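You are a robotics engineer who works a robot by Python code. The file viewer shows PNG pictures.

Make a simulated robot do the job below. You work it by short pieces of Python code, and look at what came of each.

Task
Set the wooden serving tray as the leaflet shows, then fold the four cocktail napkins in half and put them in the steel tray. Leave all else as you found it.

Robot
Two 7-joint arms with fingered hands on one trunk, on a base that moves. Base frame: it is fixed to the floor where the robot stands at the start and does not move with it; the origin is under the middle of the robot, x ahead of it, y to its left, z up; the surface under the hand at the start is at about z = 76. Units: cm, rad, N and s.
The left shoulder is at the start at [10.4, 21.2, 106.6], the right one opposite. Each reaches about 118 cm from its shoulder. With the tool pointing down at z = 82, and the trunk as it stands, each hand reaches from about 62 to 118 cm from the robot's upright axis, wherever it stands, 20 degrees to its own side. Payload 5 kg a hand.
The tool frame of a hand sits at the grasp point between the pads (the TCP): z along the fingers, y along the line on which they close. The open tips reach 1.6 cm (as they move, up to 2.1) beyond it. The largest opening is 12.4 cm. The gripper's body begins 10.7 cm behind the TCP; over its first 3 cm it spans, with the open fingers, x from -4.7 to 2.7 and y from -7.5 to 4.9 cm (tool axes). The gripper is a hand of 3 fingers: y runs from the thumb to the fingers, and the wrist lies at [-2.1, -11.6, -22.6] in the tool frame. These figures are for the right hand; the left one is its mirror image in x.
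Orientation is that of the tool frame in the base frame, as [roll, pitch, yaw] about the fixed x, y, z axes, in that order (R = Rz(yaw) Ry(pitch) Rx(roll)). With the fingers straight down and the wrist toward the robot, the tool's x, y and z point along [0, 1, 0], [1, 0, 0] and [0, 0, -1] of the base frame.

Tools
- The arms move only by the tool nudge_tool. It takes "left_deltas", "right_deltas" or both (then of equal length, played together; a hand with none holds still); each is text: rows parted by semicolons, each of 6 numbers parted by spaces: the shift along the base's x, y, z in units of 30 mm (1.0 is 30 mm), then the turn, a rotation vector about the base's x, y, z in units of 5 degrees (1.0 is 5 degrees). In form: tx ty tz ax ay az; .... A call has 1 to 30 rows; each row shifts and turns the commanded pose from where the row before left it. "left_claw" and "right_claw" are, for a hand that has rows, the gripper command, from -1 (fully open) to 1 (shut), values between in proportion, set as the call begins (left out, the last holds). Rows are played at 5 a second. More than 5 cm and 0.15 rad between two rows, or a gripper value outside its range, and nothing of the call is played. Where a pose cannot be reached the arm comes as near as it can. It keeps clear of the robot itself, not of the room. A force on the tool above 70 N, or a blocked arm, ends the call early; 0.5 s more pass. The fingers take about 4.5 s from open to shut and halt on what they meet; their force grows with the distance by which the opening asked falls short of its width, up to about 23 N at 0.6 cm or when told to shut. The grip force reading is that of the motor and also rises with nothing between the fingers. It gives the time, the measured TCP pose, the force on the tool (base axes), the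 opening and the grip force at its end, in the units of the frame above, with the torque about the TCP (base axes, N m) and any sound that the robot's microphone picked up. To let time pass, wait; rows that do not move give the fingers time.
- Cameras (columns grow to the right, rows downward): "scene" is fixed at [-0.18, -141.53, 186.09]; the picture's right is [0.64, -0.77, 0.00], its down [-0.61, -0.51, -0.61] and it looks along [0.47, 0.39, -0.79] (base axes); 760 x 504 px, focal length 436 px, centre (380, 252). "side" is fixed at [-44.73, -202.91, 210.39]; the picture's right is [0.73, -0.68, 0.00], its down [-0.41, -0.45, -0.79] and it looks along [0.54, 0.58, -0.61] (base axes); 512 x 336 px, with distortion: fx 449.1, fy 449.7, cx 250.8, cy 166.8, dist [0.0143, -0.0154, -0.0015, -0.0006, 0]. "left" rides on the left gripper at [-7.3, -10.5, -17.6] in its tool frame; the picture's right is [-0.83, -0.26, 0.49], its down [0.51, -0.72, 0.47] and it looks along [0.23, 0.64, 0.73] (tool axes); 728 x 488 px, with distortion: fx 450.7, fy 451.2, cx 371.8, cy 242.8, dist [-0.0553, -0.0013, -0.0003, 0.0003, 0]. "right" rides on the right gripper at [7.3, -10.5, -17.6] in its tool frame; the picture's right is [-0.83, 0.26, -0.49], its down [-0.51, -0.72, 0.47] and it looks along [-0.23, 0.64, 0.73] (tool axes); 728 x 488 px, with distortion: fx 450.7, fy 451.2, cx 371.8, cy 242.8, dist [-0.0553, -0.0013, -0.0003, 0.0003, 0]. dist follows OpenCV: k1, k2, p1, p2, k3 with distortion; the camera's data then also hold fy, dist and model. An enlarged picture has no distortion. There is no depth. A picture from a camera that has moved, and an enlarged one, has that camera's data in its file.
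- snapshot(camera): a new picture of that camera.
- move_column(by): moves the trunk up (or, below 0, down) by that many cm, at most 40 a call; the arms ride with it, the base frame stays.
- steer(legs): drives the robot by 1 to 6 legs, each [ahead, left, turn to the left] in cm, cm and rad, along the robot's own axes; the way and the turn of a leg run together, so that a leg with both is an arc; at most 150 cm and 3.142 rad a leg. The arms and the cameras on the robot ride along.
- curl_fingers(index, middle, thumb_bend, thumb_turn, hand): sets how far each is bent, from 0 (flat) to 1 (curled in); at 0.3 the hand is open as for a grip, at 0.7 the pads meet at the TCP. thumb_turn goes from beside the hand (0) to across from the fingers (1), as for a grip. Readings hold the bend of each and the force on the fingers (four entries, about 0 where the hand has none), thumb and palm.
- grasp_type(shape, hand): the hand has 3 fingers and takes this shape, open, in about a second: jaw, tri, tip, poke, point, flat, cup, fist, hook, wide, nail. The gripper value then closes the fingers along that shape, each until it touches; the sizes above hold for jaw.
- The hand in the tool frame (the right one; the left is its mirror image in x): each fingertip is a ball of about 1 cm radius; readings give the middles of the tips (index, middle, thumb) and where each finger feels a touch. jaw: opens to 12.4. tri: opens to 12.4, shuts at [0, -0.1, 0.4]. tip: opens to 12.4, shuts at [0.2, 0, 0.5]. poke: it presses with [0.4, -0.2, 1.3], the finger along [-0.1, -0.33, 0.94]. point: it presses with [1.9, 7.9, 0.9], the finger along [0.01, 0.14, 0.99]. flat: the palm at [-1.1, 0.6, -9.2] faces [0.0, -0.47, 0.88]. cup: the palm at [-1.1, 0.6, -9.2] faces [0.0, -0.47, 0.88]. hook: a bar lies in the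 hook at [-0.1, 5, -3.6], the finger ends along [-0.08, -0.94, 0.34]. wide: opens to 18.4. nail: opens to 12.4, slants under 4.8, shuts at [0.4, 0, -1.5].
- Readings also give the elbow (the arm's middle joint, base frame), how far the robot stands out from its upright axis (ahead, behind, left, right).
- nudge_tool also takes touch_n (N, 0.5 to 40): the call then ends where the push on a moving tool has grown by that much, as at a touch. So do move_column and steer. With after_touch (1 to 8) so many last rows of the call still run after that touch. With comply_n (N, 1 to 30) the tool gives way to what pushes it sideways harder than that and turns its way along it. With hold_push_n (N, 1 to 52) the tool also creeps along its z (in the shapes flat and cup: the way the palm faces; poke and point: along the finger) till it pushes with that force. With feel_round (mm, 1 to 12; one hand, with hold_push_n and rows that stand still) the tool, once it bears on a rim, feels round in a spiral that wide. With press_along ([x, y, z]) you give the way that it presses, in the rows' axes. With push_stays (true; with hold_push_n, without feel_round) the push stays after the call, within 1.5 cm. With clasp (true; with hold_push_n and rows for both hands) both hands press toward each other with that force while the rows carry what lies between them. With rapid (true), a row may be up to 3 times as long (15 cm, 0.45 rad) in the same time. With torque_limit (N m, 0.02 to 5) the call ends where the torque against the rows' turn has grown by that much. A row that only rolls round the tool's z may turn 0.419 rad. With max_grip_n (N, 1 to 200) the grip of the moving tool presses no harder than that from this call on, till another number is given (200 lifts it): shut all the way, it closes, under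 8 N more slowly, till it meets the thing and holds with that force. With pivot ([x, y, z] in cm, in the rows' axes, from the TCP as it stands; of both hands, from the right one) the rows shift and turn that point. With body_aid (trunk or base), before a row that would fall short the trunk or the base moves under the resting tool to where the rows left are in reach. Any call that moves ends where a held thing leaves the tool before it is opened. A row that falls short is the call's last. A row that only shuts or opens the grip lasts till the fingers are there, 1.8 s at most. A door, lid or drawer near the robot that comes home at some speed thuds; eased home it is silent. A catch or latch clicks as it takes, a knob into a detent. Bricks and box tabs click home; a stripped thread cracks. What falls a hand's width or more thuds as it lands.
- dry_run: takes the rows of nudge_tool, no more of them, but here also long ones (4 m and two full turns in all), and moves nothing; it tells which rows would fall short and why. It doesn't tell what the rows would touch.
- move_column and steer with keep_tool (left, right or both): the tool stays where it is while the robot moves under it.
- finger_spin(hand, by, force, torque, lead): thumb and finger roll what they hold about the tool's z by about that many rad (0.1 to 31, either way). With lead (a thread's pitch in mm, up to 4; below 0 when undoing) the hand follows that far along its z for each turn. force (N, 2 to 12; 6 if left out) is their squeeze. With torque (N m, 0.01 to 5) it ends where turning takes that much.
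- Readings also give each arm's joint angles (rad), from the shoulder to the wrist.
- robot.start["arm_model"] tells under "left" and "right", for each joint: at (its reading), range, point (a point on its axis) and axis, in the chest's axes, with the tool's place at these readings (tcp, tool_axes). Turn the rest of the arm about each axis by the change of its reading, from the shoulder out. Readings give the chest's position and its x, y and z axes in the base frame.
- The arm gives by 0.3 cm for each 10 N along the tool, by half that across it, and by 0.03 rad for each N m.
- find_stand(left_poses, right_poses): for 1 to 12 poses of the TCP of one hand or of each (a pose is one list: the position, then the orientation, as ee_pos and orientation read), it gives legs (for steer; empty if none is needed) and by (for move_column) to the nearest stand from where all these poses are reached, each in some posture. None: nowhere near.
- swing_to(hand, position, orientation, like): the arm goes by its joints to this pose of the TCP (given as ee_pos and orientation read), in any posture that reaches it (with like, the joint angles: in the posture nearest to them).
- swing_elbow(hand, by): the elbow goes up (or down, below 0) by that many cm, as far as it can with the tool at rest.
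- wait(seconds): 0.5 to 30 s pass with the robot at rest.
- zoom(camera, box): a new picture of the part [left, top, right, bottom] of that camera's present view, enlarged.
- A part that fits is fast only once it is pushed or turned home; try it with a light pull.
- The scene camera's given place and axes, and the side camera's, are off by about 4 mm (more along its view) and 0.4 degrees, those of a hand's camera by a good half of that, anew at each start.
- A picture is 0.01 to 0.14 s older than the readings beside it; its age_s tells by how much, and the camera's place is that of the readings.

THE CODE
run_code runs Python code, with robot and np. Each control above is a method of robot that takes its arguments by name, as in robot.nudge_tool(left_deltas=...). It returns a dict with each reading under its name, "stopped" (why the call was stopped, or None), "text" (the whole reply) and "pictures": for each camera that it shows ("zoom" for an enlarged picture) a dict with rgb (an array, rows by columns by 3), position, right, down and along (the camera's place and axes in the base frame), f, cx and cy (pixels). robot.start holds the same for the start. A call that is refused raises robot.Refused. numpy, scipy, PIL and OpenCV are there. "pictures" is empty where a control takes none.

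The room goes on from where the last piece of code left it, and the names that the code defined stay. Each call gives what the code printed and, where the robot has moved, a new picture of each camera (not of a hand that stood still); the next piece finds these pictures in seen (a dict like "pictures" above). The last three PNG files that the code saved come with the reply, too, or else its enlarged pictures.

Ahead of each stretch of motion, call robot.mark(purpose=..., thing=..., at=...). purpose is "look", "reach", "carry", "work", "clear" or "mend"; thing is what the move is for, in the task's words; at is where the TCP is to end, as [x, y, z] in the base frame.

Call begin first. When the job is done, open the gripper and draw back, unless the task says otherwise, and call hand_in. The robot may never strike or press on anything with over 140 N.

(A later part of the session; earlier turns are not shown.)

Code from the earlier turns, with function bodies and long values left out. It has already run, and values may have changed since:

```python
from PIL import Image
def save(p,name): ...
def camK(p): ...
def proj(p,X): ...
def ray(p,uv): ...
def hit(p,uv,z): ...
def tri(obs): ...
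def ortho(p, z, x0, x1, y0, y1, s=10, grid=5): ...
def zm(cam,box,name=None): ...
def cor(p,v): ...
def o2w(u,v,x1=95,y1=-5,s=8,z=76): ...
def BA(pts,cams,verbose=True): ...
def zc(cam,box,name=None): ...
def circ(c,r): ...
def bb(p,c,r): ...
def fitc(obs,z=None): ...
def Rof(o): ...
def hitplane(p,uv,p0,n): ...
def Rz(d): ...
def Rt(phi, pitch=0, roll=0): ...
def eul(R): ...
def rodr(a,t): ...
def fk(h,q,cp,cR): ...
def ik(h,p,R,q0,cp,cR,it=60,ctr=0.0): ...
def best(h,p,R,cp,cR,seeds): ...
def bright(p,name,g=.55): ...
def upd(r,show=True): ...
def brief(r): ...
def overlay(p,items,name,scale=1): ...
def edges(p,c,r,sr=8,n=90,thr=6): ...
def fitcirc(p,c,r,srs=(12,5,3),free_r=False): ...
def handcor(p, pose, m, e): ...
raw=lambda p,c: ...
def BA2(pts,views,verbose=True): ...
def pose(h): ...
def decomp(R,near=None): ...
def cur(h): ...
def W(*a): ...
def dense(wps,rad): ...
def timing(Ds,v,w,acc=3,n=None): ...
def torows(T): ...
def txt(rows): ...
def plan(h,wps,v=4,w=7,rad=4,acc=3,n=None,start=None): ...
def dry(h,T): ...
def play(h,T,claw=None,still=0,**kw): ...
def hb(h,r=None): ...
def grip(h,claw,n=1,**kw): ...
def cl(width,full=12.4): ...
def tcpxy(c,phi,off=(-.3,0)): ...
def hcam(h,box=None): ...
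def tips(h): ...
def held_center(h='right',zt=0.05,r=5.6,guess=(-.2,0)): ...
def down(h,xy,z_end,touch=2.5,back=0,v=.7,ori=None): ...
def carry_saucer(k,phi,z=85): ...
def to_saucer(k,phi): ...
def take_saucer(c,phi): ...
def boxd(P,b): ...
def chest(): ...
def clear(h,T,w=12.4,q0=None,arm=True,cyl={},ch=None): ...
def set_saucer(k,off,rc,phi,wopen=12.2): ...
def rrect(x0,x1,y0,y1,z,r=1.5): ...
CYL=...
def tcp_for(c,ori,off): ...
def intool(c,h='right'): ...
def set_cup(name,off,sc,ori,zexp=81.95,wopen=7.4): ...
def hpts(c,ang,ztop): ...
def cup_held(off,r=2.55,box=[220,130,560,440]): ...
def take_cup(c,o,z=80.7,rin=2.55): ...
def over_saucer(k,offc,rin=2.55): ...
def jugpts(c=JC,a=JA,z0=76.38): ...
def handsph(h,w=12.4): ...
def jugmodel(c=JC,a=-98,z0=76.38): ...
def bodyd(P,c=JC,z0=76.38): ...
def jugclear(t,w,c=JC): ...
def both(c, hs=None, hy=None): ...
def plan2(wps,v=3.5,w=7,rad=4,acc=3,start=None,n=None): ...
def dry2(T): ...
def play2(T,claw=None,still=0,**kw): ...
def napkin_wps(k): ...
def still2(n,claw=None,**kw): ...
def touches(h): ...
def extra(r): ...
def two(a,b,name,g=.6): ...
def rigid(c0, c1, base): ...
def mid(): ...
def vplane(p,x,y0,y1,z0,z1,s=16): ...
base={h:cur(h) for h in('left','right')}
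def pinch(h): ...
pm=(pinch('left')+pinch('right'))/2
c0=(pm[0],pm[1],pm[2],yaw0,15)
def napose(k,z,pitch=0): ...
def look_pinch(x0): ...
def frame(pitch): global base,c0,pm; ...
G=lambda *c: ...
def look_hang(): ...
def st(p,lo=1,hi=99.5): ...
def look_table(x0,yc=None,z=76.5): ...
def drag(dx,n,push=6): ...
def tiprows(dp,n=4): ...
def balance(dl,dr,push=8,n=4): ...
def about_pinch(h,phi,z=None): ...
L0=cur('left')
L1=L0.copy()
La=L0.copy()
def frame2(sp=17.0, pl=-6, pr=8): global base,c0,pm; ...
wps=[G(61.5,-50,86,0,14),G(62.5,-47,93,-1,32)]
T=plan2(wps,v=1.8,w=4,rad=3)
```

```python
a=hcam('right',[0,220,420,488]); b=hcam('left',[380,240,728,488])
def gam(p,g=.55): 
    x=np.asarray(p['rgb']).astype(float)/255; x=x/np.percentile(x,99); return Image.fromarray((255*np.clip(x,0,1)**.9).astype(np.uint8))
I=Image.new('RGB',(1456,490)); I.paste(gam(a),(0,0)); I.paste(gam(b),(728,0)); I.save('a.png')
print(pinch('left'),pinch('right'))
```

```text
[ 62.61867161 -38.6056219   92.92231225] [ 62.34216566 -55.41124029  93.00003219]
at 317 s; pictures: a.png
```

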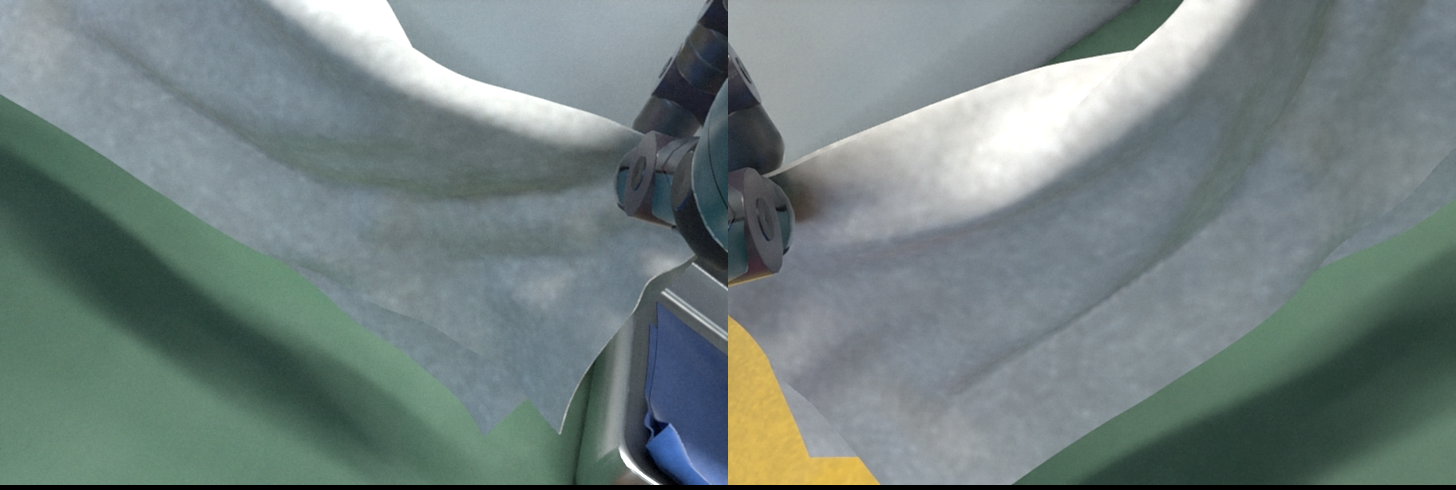

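```python
pd=zc('side',[125,85,235,160],'s.png')
hl=hcam('left'); hr=hcam('right')
print(hl['position'],hr['position'])
I=Image.new('RGB',(1456,490)); I.paste(gam(hr),(0,0)); I.paste(gam(hl),(728,0)); I.save('a.png')
```

```text
[ 43.90440671 -44.33618647 102.48237054] [ 41.69251698 -49.97219618 100.89107613]
at 317 s; pictures: s.png, a.png
```

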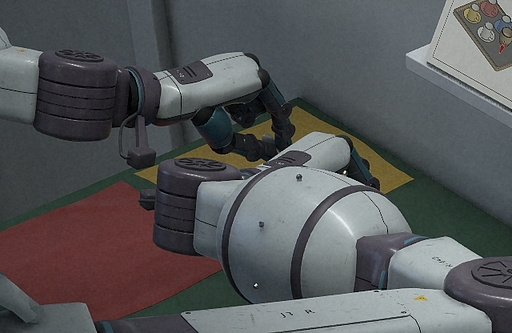

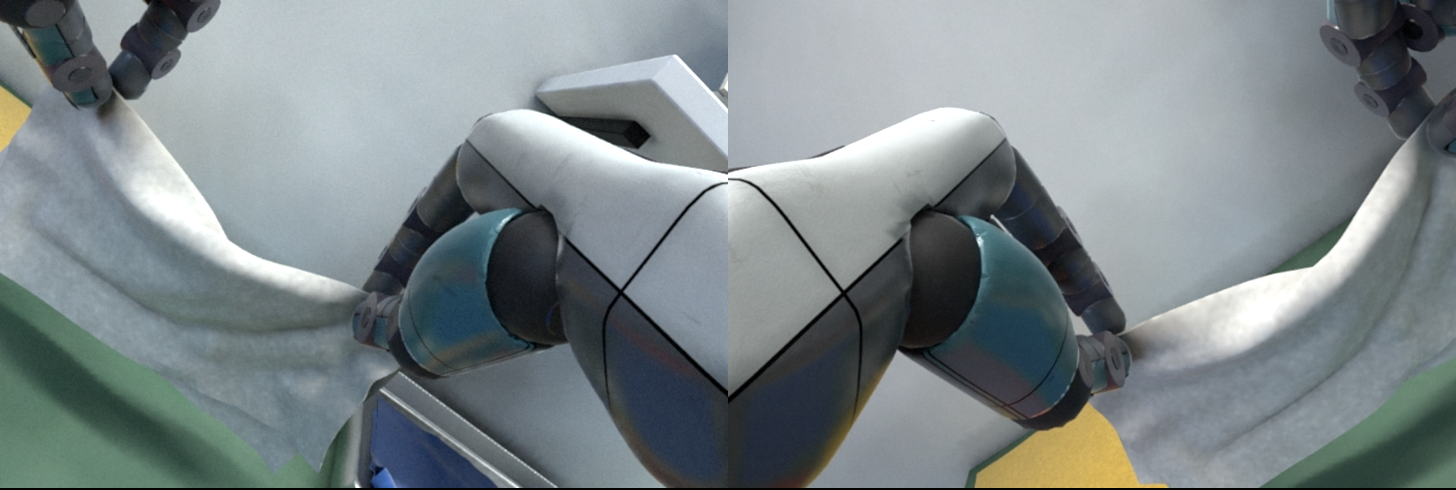

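```python
pt=zc('scene',[310,160,460,270],'s.png')
two_=Image.new('RGB',(1260,500)); two_.paste(ortho(pt,76.9,60,88,-100,-60,s=15,grid=5),(0,0)); two_.paste(ortho(pt,79.8,60,88,-100,-60,s=15,grid=5),(630,0)); two_.point(lambda v:255*(v/255)**.6).save('o.png')
for h,s in(('left',1),('right',-1)): base[h][1]+=s*.5
wps=[G(68,-47.5,93.6,-1,39),G(77.5,-55,93.8,-1,44),G(80,-80,93.6,-.5,44),G(80.8,-80,91.3,-.5,41)]
T=plan2(wps,v=2.4,w=5,rad=5)
print(len(T['left']),dry2(T))
print(clear('right',T['right'],1.4,cyl=CYL),clear('left',T['left'],1.0,cyl=CYL))
```

```text
22 every row is in reach
left fingertips at the last pose, as now bent (base frame): [[81.6, -71.4, 91.9], [76.1, -69.6, 96.8], [80.2, -70.8, 90.7]]
right fingertips at the last pose, as now bent (base frame): [[81.6, -88.8, 91.7], [74.9, -90.6, 95.7], [80.0, -89.1, 90.8]]
{'shelf': (4.8, 5, 11), 'wall': (3.8, 21, 9), 'br1': (2.8, 7, 11), 'jmargin': 0.46, 'ikerr': 0.0} {'shelf': (3.9, 15, 11), 'wall': (2.4, 21, 9), 'br1': (1.9, 17, 11), 'jmargin': 0.33, 'ikerr': 0.0}
at 317 s; pictures: scene, side, s.png, o.png
```

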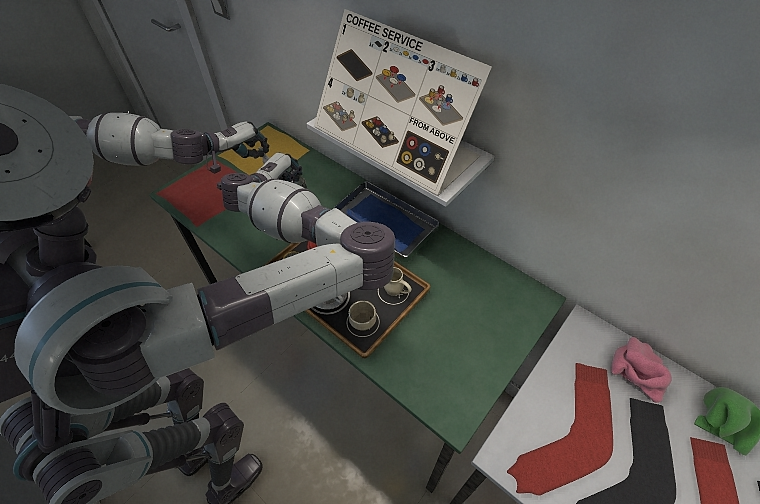

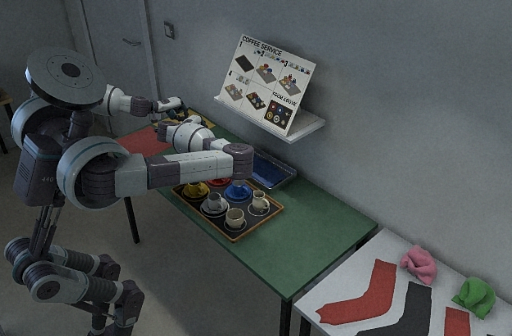

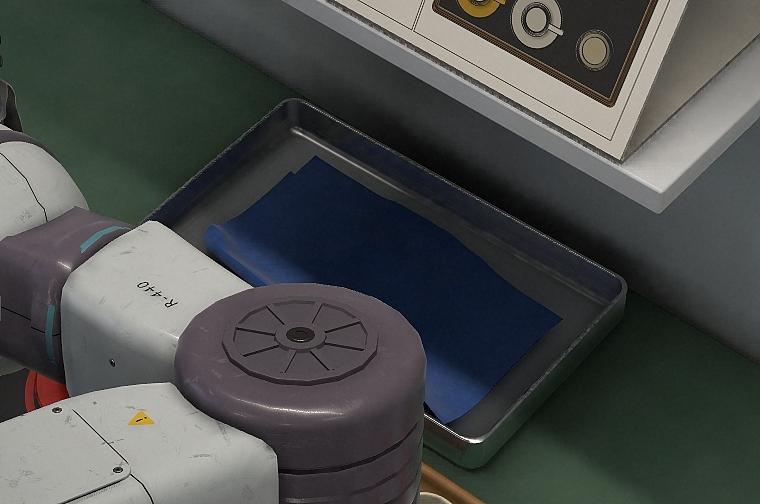

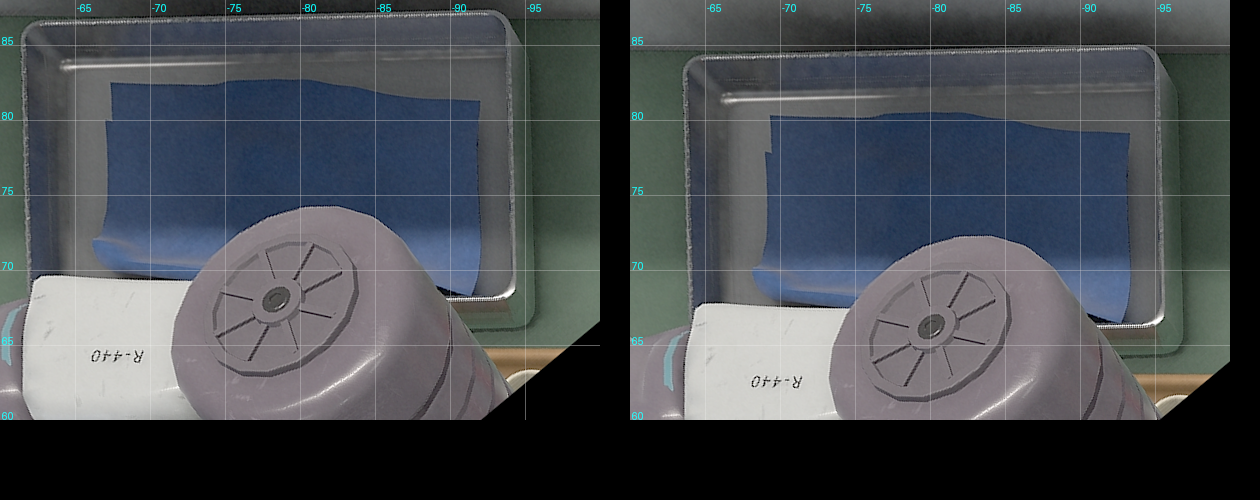

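```python
pa=zc('scene',[340,180,400,220]); pb=zc('scene',[380,210,440,250]); pc=hcam('right',[340,370,520,488])
def gm(p,g=.5): return Image.fromarray((255*(np.asarray(p['rgb'])/255.)**g).astype(np.uint8))
I=Image.new('RGB',(1520,1000)); I.paste(gm(pa),(0,0)); I.paste(gm(pb),(760,0)); I.paste(gm(pc),(0,505)); I.save('a.png')
```

```text
at 317 s; pictures: a.png
```

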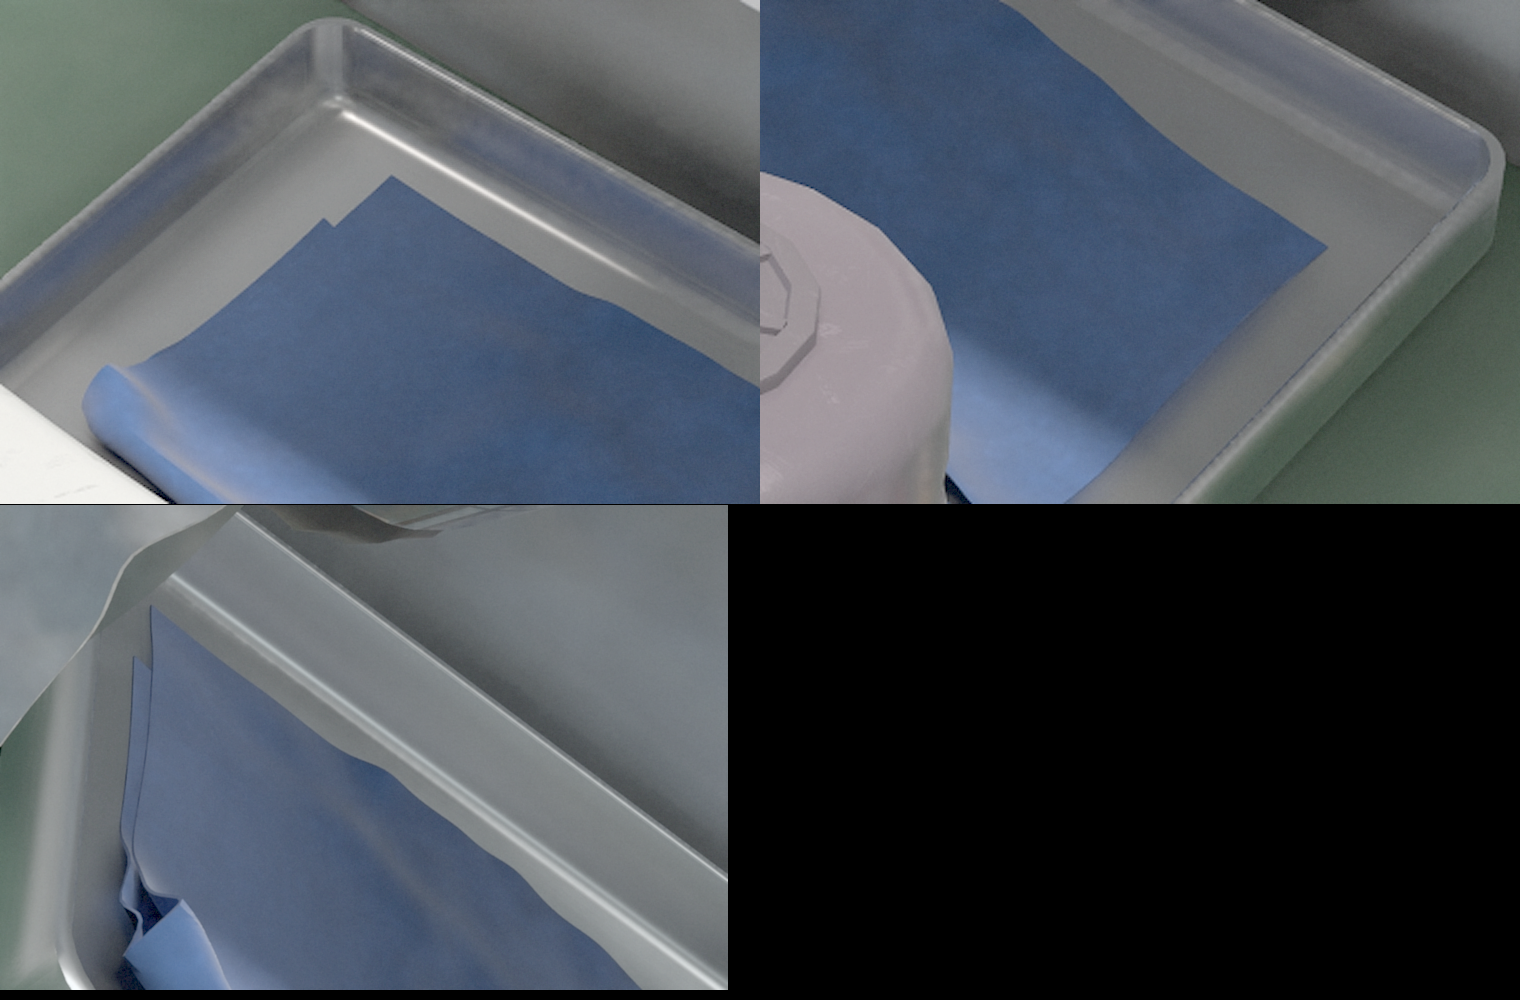

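```python
wps=[G(68,-47.5,93.6,-1,39),G(77.5,-55,93.6,-1,44),G(80,-79.8,93.4,0,44),G(80.8,-79.8,91.2,0,41)]
T=plan2(wps,v=2.4,w=5,rad=5)
robot.mark(purpose='carry',thing='white napkin',at=[80.8,-79.8,91.2])
r=play2(T,still=2)
look_hang()
pt=zc('scene',[310,150,460,260],'s.png')
```

```text
t=321.3 left [80.78, -70.72, 91.59, -7.88, 41.17, 5.1] F [0.0, -0.1, -0.3] w 0.84 gf 23.6 ff [0.1, 0.0, 0.0, 0.0, 0.0, 0.1] stop: None
t=321.3 right [79.52, -89.07, 90.33, 13.22, 40.68, -8.63] F [2.2, 1.9, -0.3] w 1.4 gf 23.4 ff [0.0, 0.0, 0.1, 0.0, 0.0, 0.0] stop: None
at 322 s; pictures: scene, right, left, side, a.png, s.png
```

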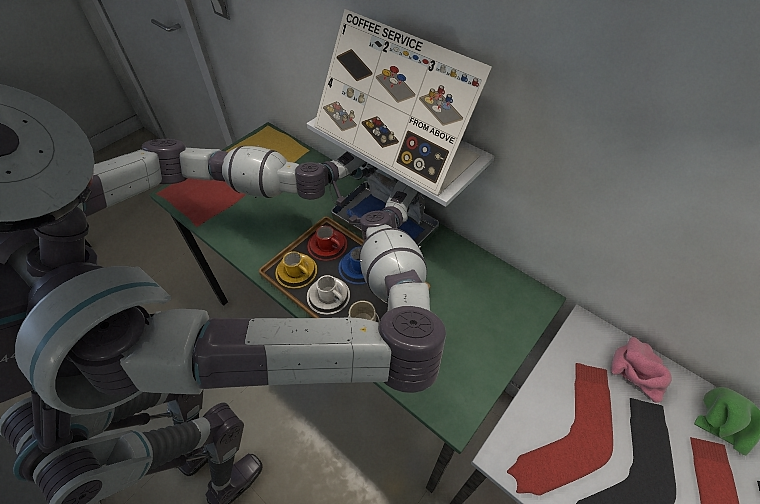

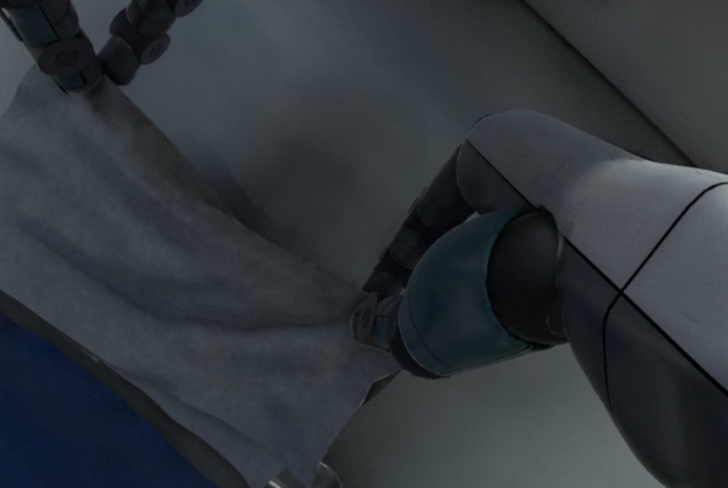

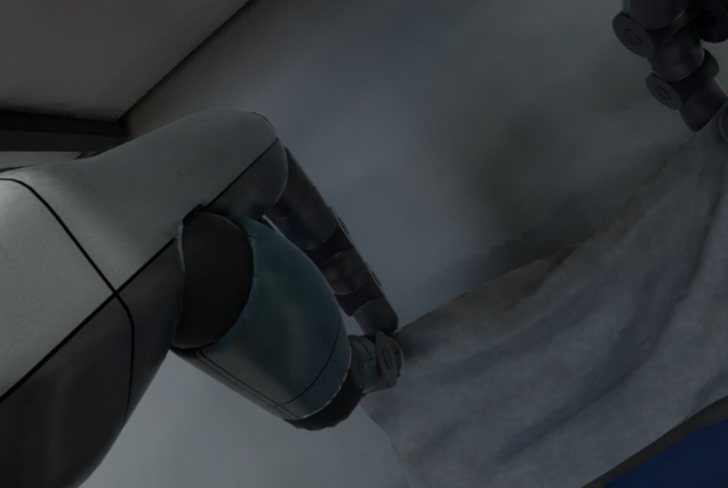

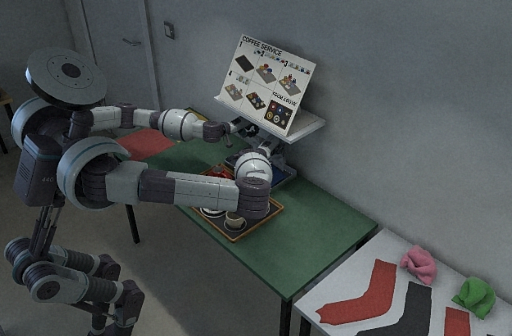

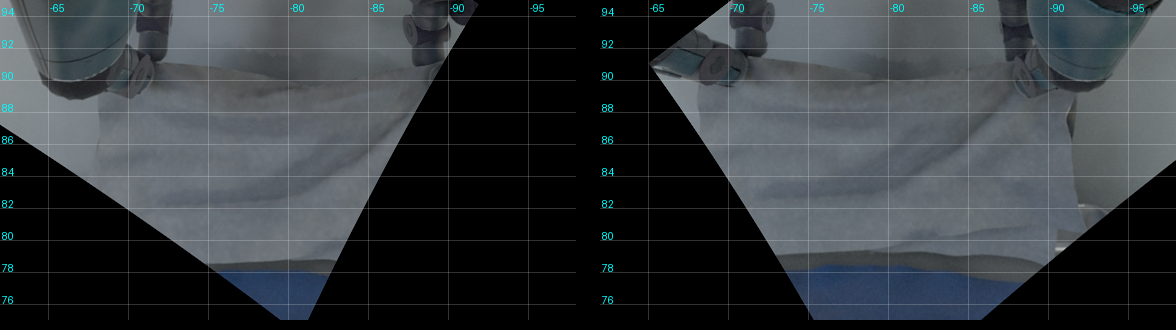

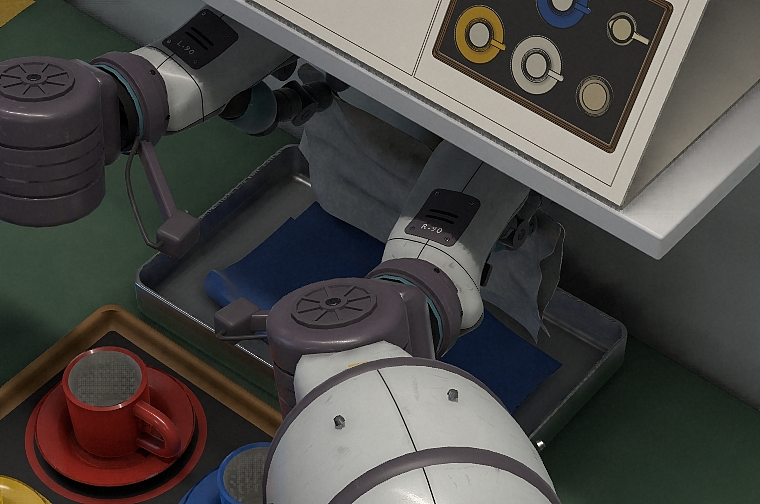

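```python
pa=zc('scene',[350,160,410,200]); pb=zc('scene',[385,195,445,235]); pc=hcam('right',[200,360,400,488]); pd_=hcam('left',[330,360,530,488])
I=Image.new('RGB',(1520,1000)); I.paste(gm(pa),(0,0)); I.paste(gm(pb),(760,0)); I.paste(gm(pd_),(0,505)); I.paste(gm(pc),(760,505)); I.save('a.png')
```

```text
at 322 s; pictures: a.png
```

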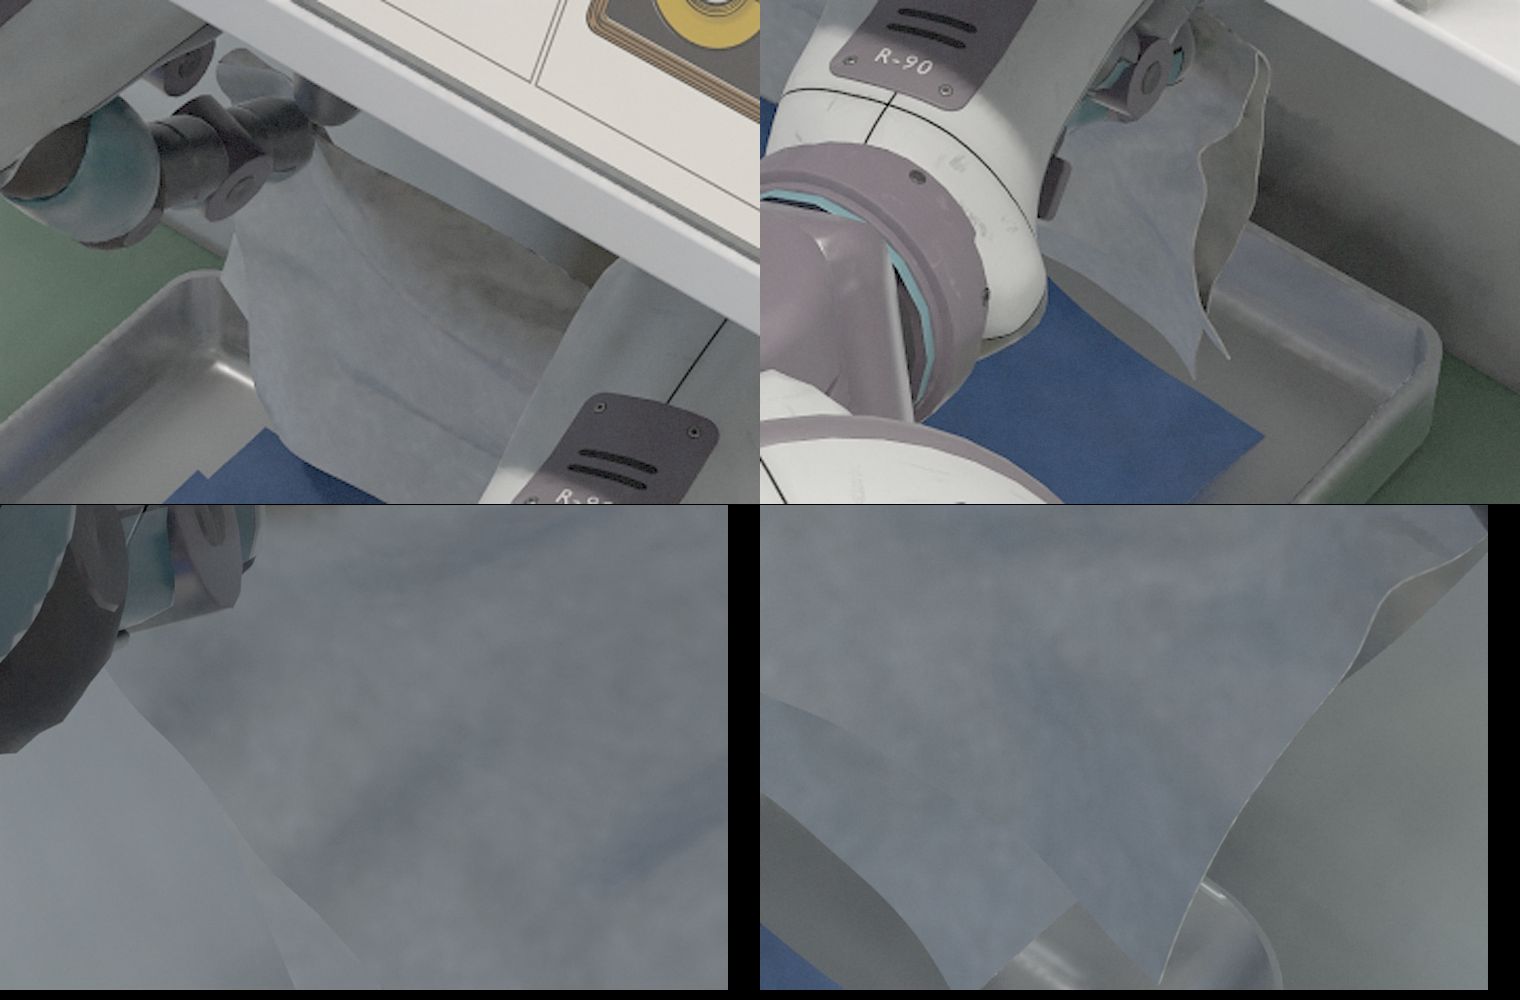

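```python
print('near',tri([(pb,(1229-760,358)),(pc,(1160-760,984-505))]))
print('far',tri([(pb,(1194-760,378)),(pc,(962-760,1005-505))]))
def onx(p,uv,x):
    c,v=ray(p,uv); v=v[0]; return (c+v*(x-c[0])/v[0]).round(1)
for x in(80,81,82,83,84): print(x,onx(pa,(290,452),x),onx(pa,(222,280),x))
print(pinch('left'),pinch('right'))
```

```text
near (array([ 79.47190786, -91.76160785,  81.52456166]), [array([ 0.4, -3.8]), array([-1. ,  7.3])])
far (array([ 80.52382522, -90.10620914,  78.66579865]), [array([ 0.6, -4.5]), array([-1.8,  8.6])])
80 [ 80.  -70.5  79.8] [ 80.  -68.2  84.8]
81 [ 81.  -69.6  78.5] [ 81.  -67.3  83.5]
82 [ 82.  -68.7  77.2] [ 82.  -66.4  82.3]
83 [ 83.  -67.8  75.8] [ 83.  -65.5  81. ]
84 [ 84.  -66.9  74.5] [ 84.  -64.6  79.7]
[ 80.80422553 -70.89644472  91.34504003] [ 80.81818049 -88.72239833  91.22947234]
at 322 s; pictures: none, as the robot has not moved
```

```python
def rimclear(h,t,w):
    Ps,rs=handsph(h,w); P=t[:3]+Ps@Rt(*t[3:6]).T
    xr=65.6+(-64-P[:,1])/31.5*.6   # inner face of near rim
    d=np.hypot(np.maximum(P[:,0]-xr,0)+np.maximum(xr-.6-P[:,0],0),np.maximum(P[:,2]-79.9,0))-rs
    xf=84+(-64-P[:,1])/31.5*.6
    d2=np.hypot(np.maximum(xf-P[:,0],0),np.maximum(P[:,2]-79.9,0))-rs
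    return round(d.min(),1),int(d.argmin()),round(d2.min(),1)
for c in[(72,-79.8,79.7,0,9),(71.5,-79.8,79.5,0,6),(72.5,-79.8,79.5,0,4),(71.5,-79.8,79,0,0)]:
    g=G(*c); print(c,[(rimclear(h,g[h],1),rimclear(h,g[h],3),rimclear(h,g[h],4)) for h in g],g['right'][:3].round(1))
wps=[G(81.3,-79.8,89.3,0,39),G(80.1,-79.8,86.6,0,33),G(76,-79.8,82.8,0,21),G(72,-79.8,79.5,0,7)]
T=plan2(wps,v=1.2,w=3,rad=2)
print(len(T['left']),dry2(T))
print(clear('right',T['right'],1.4,cyl=CYL),clear('left',T['left'],1.0,cyl=CYL))
```

```text
(72, -79.8, 79.7, 0, 9) [((np.float64(1.7), 3, np.float64(6.3)), (np.float64(1.2), 3, np.float64(6.3)), (np.float64(1.0), 3, np.float64(6.4))), ((np.float64(-0.2), 3, np.float64(7.9)), (np.float64(-0.4), 3, np.float64(7.9)), (np.float64(-0.4), 3, np.float64(7.9)))] [ 70.4 -89.   79.6]
(71.5, -79.8, 79.5, 0, 6) [((np.float64(1.3), 3, np.float64(6.3)), (np.float64(0.8), 3, np.float64(6.3)), (np.float64(0.6), 3, np.float64(6.3))), ((np.float64(-0.4), 3, np.float64(8.0)), (np.float64(-0.4), 3, np.float64(8.0)), (np.float64(-0.3), 3, np.float64(7.9)))] [ 69.9 -89.   79.5]
(72.5, -79.8, 79.5, 0, 4) [((np.float64(2.3), 3, np.float64(5.2)), (np.float64(1.8), 3, np.float64(5.2)), (np.float64(1.6), 3, np.float64(5.2))), ((np.float64(0.4), 3, np.float64(6.9)), (np.float64(0.1), 3, np.float64(6.9)), (np.float64(0.0), 3, np.float64(6.8)))] [ 70.9 -89.   79.6]
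(71.5, -79.8, 79, 0, 0) [((np.float64(1.4), 3, np.float64(5.4)), (np.float64(1.0), 3, np.float64(5.3)), (np.float64(0.8), 3, np.float64(5.3))), ((np.float64(-0.3), 3, np.float64(7.4)), (np.float64(-0.3), 3, np.float64(7.2)), (np.float64(-0.3), 2, np.float64(7.2)))] [ 69.9 -89.   79.2]
17 every row is in reach
left fingertips at the last pose, as now bent (base frame): [[72.9, -71.2, 79.5], [71.1, -69.5, 86.7], [71.0, -70.6, 79.4]]
right fingertips at the last pose, as now bent (base frame): [[72.9, -88.5, 79.4], [69.6, -90.4, 86.4], [71.1, -88.8, 79.5]]
{'wall': (3.2, 3, 9), 'bcup': (5.5, 16, 4), 'jmargin': 0.73, 'ikerr': 0.0} {'shelf': (5.1, 16, 16), 'wall': (1.9, 3, 9), 'br1': (5.1, 0, 14), 'jmargin': 0.74, 'ikerr': 0.0}
at 322 s; pictures: scene, side
```

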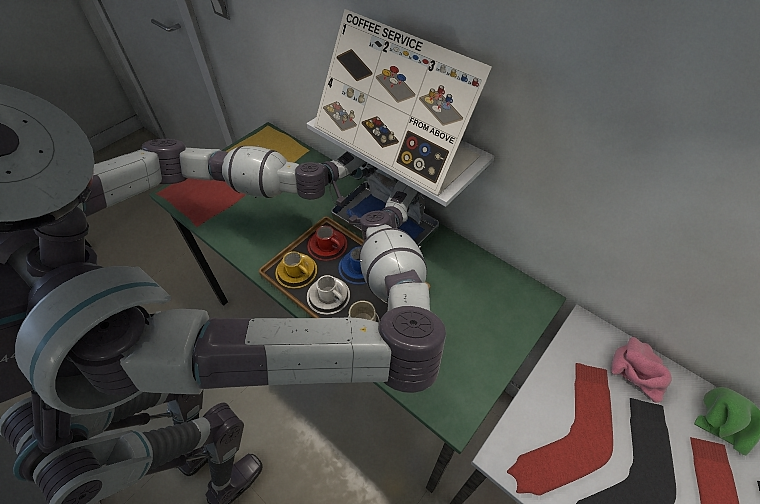

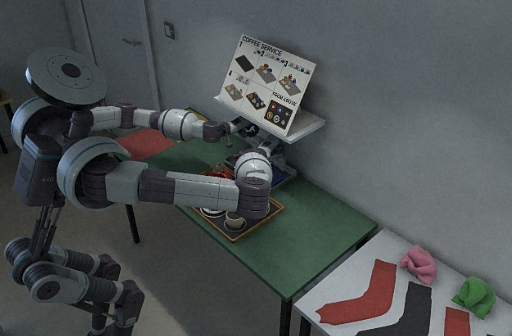

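```python
wps=[G(81.3,-79.8,89.3,0,39),G(80.1,-79.8,86.6,0,33),G(76.2,-79.8,82.8,1,20),G(72.2,-79.8,79.6,2.5,5)]
T=plan2(wps,v=1.2,w=3,rad=2)
robot.mark(purpose='carry',thing='white napkin',at=[72.2,-79.8,79.6])
r=play2(T)
look_table(58,-80,z=77.2)
pt=zc('scene',[310,160,460,270],'s.png')
```

```text
t=325.3 left [71.89, -70.58, 79.75, -3.42, 4.56, 0.69] F [0.0, 0.4, 0.0] w 0.84 gf 22.8 ff [0.1, 0.1, 0.0, 0.0, 0.1, 0.0] stop: None
t=325.3 right [71.03, -89.07, 79.62, 12.51, 4.5, -0.8] F [0.5, 0.2, -0.7] w 1.36 gf 23.2 ff [0.0, 0.0, 0.0, 0.0, 0.0, 0.0] stop: None
at 326 s; pictures: scene, right, left, side, c.png, s.png
```

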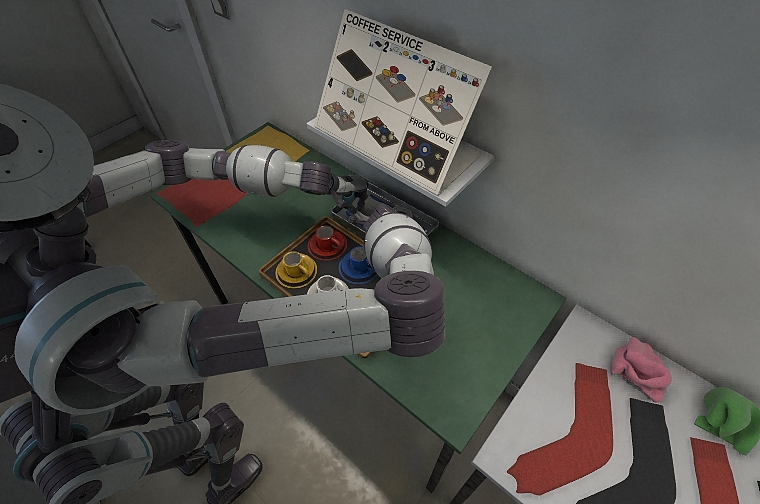

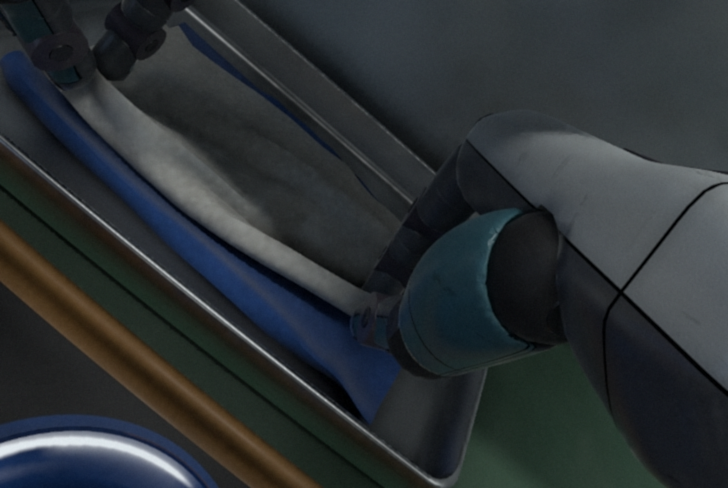

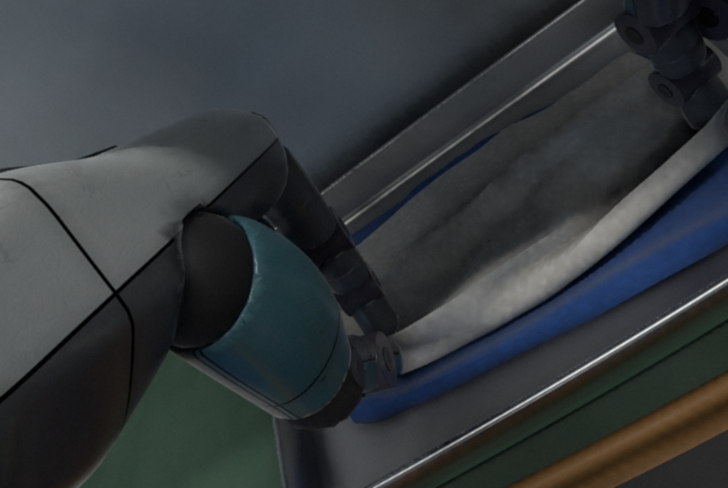

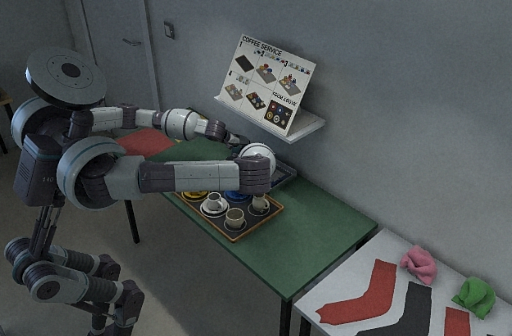

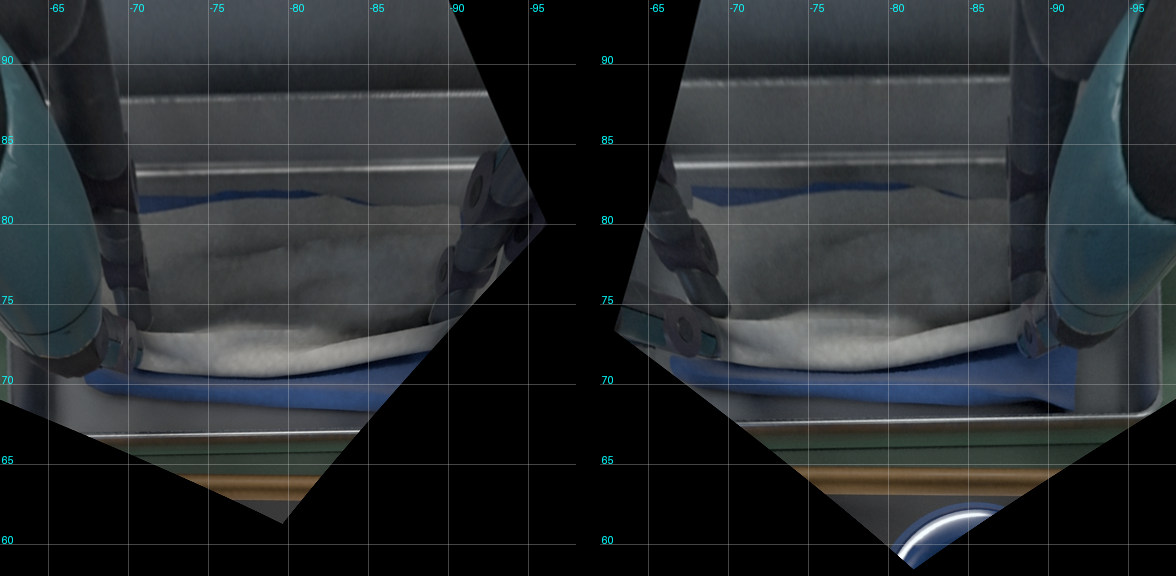

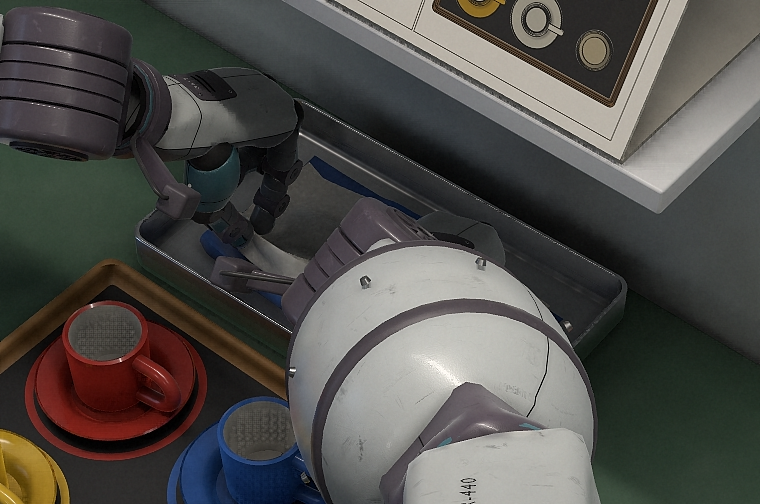

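```python
def nb(p,q=97):
    x=np.asarray(p['rgb']).astype(float); x=x/np.percentile(x.max(-1),q); return Image.fromarray((255*np.clip(x,0,1)**.8).astype(np.uint8))
pa=zc('scene',[345,180,405,220]); pc=hcam('right',[120,0,420,200]); pd_=hcam('left',[340,40,680,270]); pb=zc('scene',[385,200,445,240])
I=Image.new('RGB',(1520,1000)); I.paste(nb(pa,85),(0,0)); I.paste(nb(pb,70),(760,0)); I.paste(nb(pd_),(0,505)); I.paste(nb(pc),(760,505)); I.save('a.png')
```

```text
at 330 s; pictures: a.png
```

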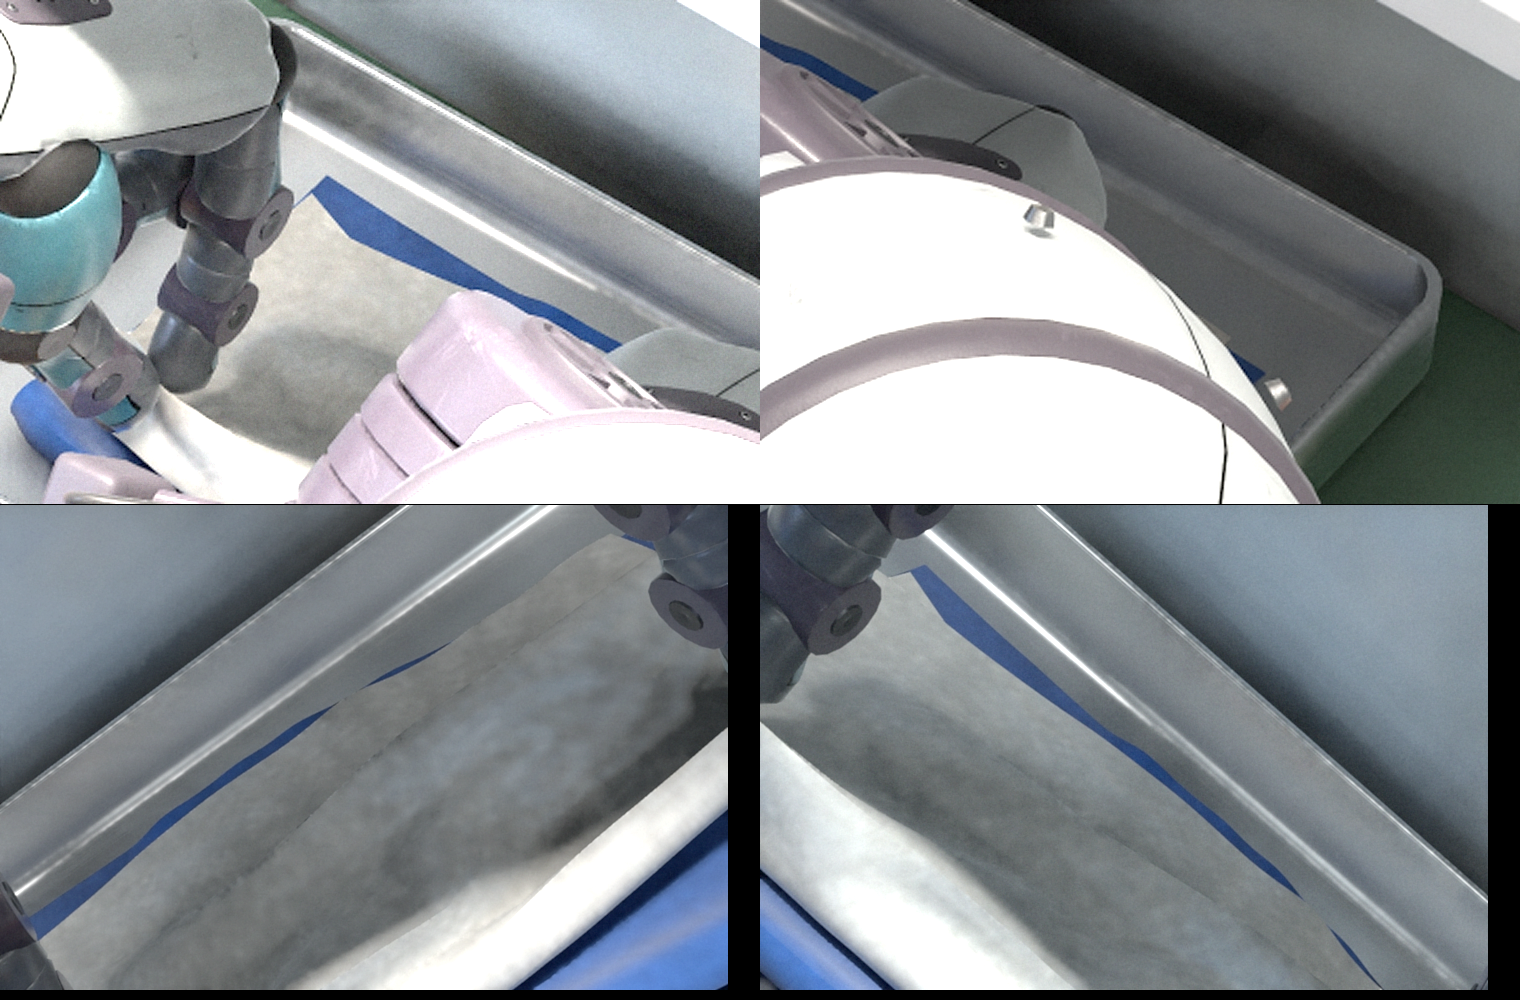

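```python
robot.mark(purpose='clear',thing='white napkin',at=[71.5,-79.8,84])
rl=np.zeros((7,6)); rr=np.zeros((7,6)); rr[0:3,0]=1.1/3/3; rl[0:3,2]=.2/9; rr[0:3,2]=.2/9
r=upd(robot.nudge_tool(left_deltas=txt(rl),right_deltas=txt(rr),left_claw=cl(3.3),right_claw=cl(3.3)),False); hb('left'); hb('right',r)
print(tips('left'),tips('right'))
look_table(58,-80,z=77.2)
```

```text
t=331.2 left [71.9, -70.63, 79.99, -3.42, 4.56, 0.69] F [0.0, 0.3, 0.0] w 3.28 gf 0.1 ff [0.0, 0.1, 0.0, 0.1, 0.0, 0.0] stop: None
t=331.2 right [72.16, -89.07, 79.86, 12.51, 4.5, -0.8] F [0.3, 0.2, -0.4] w 3.12 gf 0.1 ff [0.0, 0.0, 0.0, 0.0, 0.0, 0.0] stop: None
[[ 74.54715371 -70.88310989  79.74934962]
 [ 71.11681382 -69.40999859  85.67455943]
 [ 69.26711449 -70.53838784  79.42802038]] [[ 74.65840923 -88.45153401  79.54007633]
 [ 71.53380762 -90.35554597  85.55401042]
 [ 69.55977792 -89.63210693  79.24903281]]
at 331 s; pictures: scene, right, left, side, c.png
```

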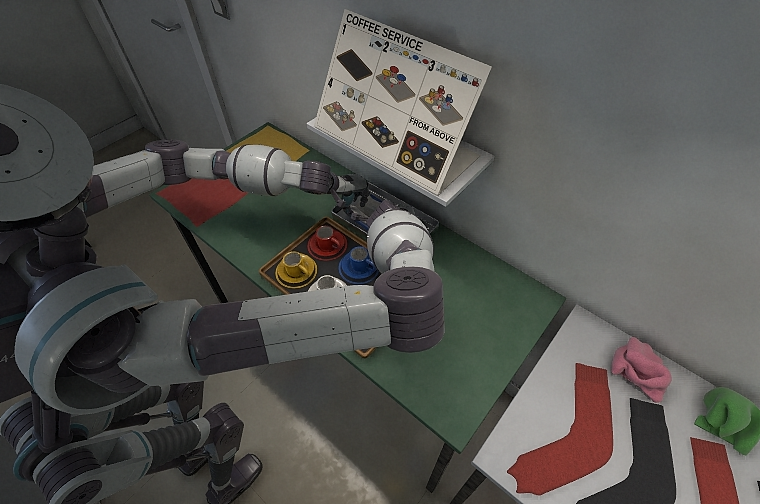

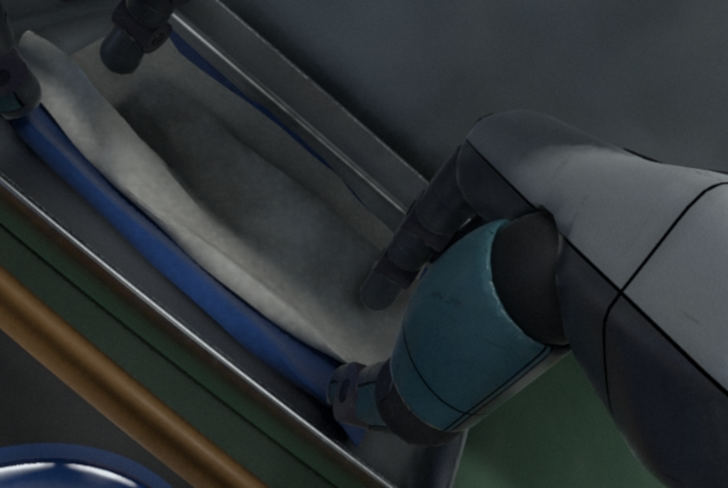

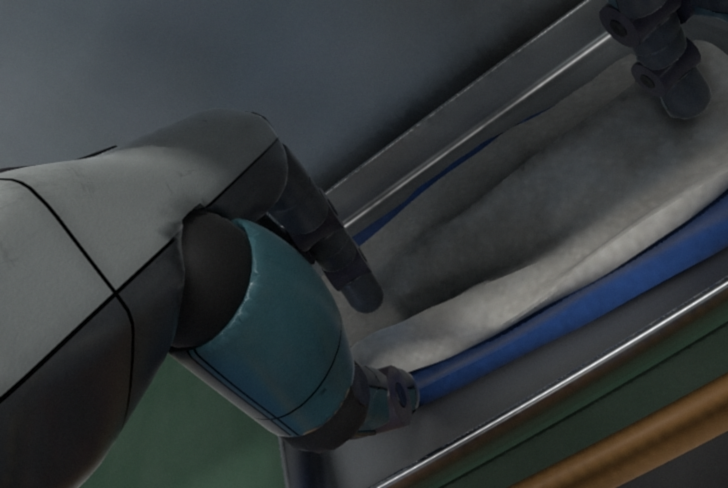

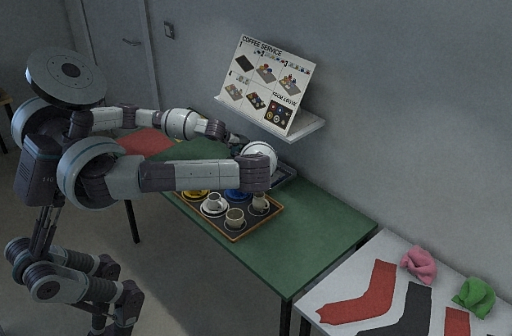

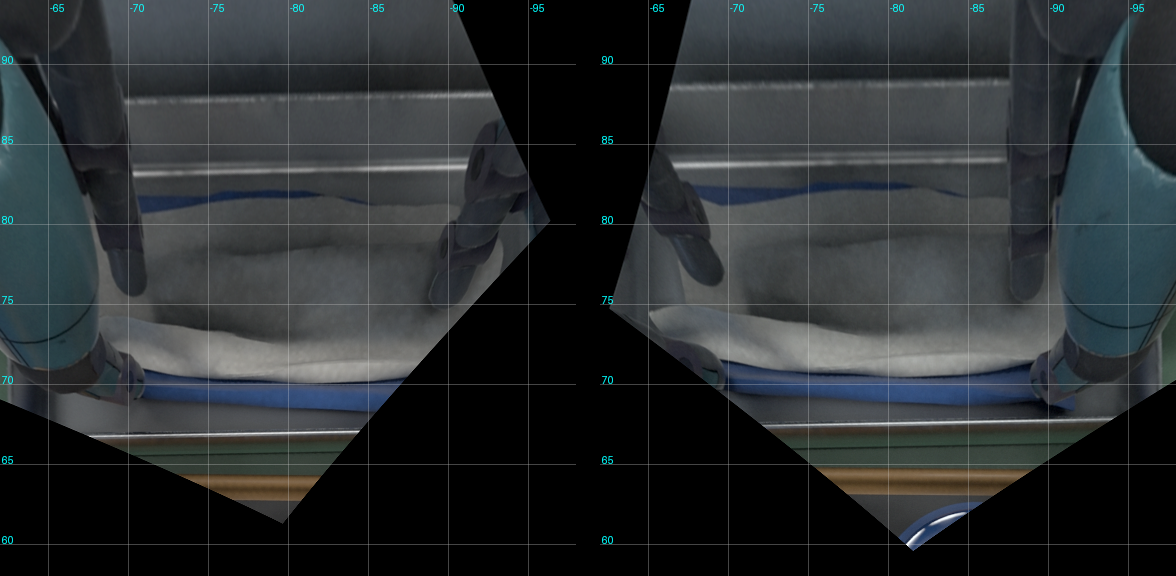

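```python
wps=[both((72,-79.8,82,0,9),9.3,7),both((71,-79,85.5,0,21),9.5,7)]
T=plan2(wps,v=2,w=4,rad=2)
print(len(T['left']),clear('right',T['right'],3.3,cyl=CYL),clear('left',T['left'],3.3,cyl=CYL))
r=play2(T)
look_table(58,-80,z=77.6)
pa=zc('scene',[330,175,440,248])
I=Image.new('RGB',(1520,1000)); I.paste(nb(pa,80),(0,0));I.paste(nb(hcam('left',[280,150,728,450])),(0,505)); I.paste(nb(hcam('right',[0,80,500,415])),(760,505)); I.save('a.png')
```

```text
8 {'shelf': (3.6, 0, 16), 'leaflet': (5.8, 0, 16), 'br2': (5.4, 0, 16), 'jmargin': 0.55, 'ikerr': 0.0} {'shelf': (4.3, 1, 16), 'br1': (5.8, 0, 16), 'jmargin': 0.7, 'ikerr': 0.0}
t=333.1 left [70.99, -69.55, 85.55, -7.69, 20.98, 2.64] F [-0.1, 0.4, -0.5] w 3.28 gf 0.0 ff [0.0, 0.0, 0.0, 0.1, 0.1, 0.1] stop: None
t=333.1 right [70.99, -88.51, 85.49, 7.4, 20.98, -2.7] F [1.4, 0.7, -0.1] w 3.12 gf 0.0 ff [0.0, 0.1, 0.1, 0.1, 0.1, 0.1] stop: None
at 333 s; pictures: scene, right, left, side, c.png, a.png
```

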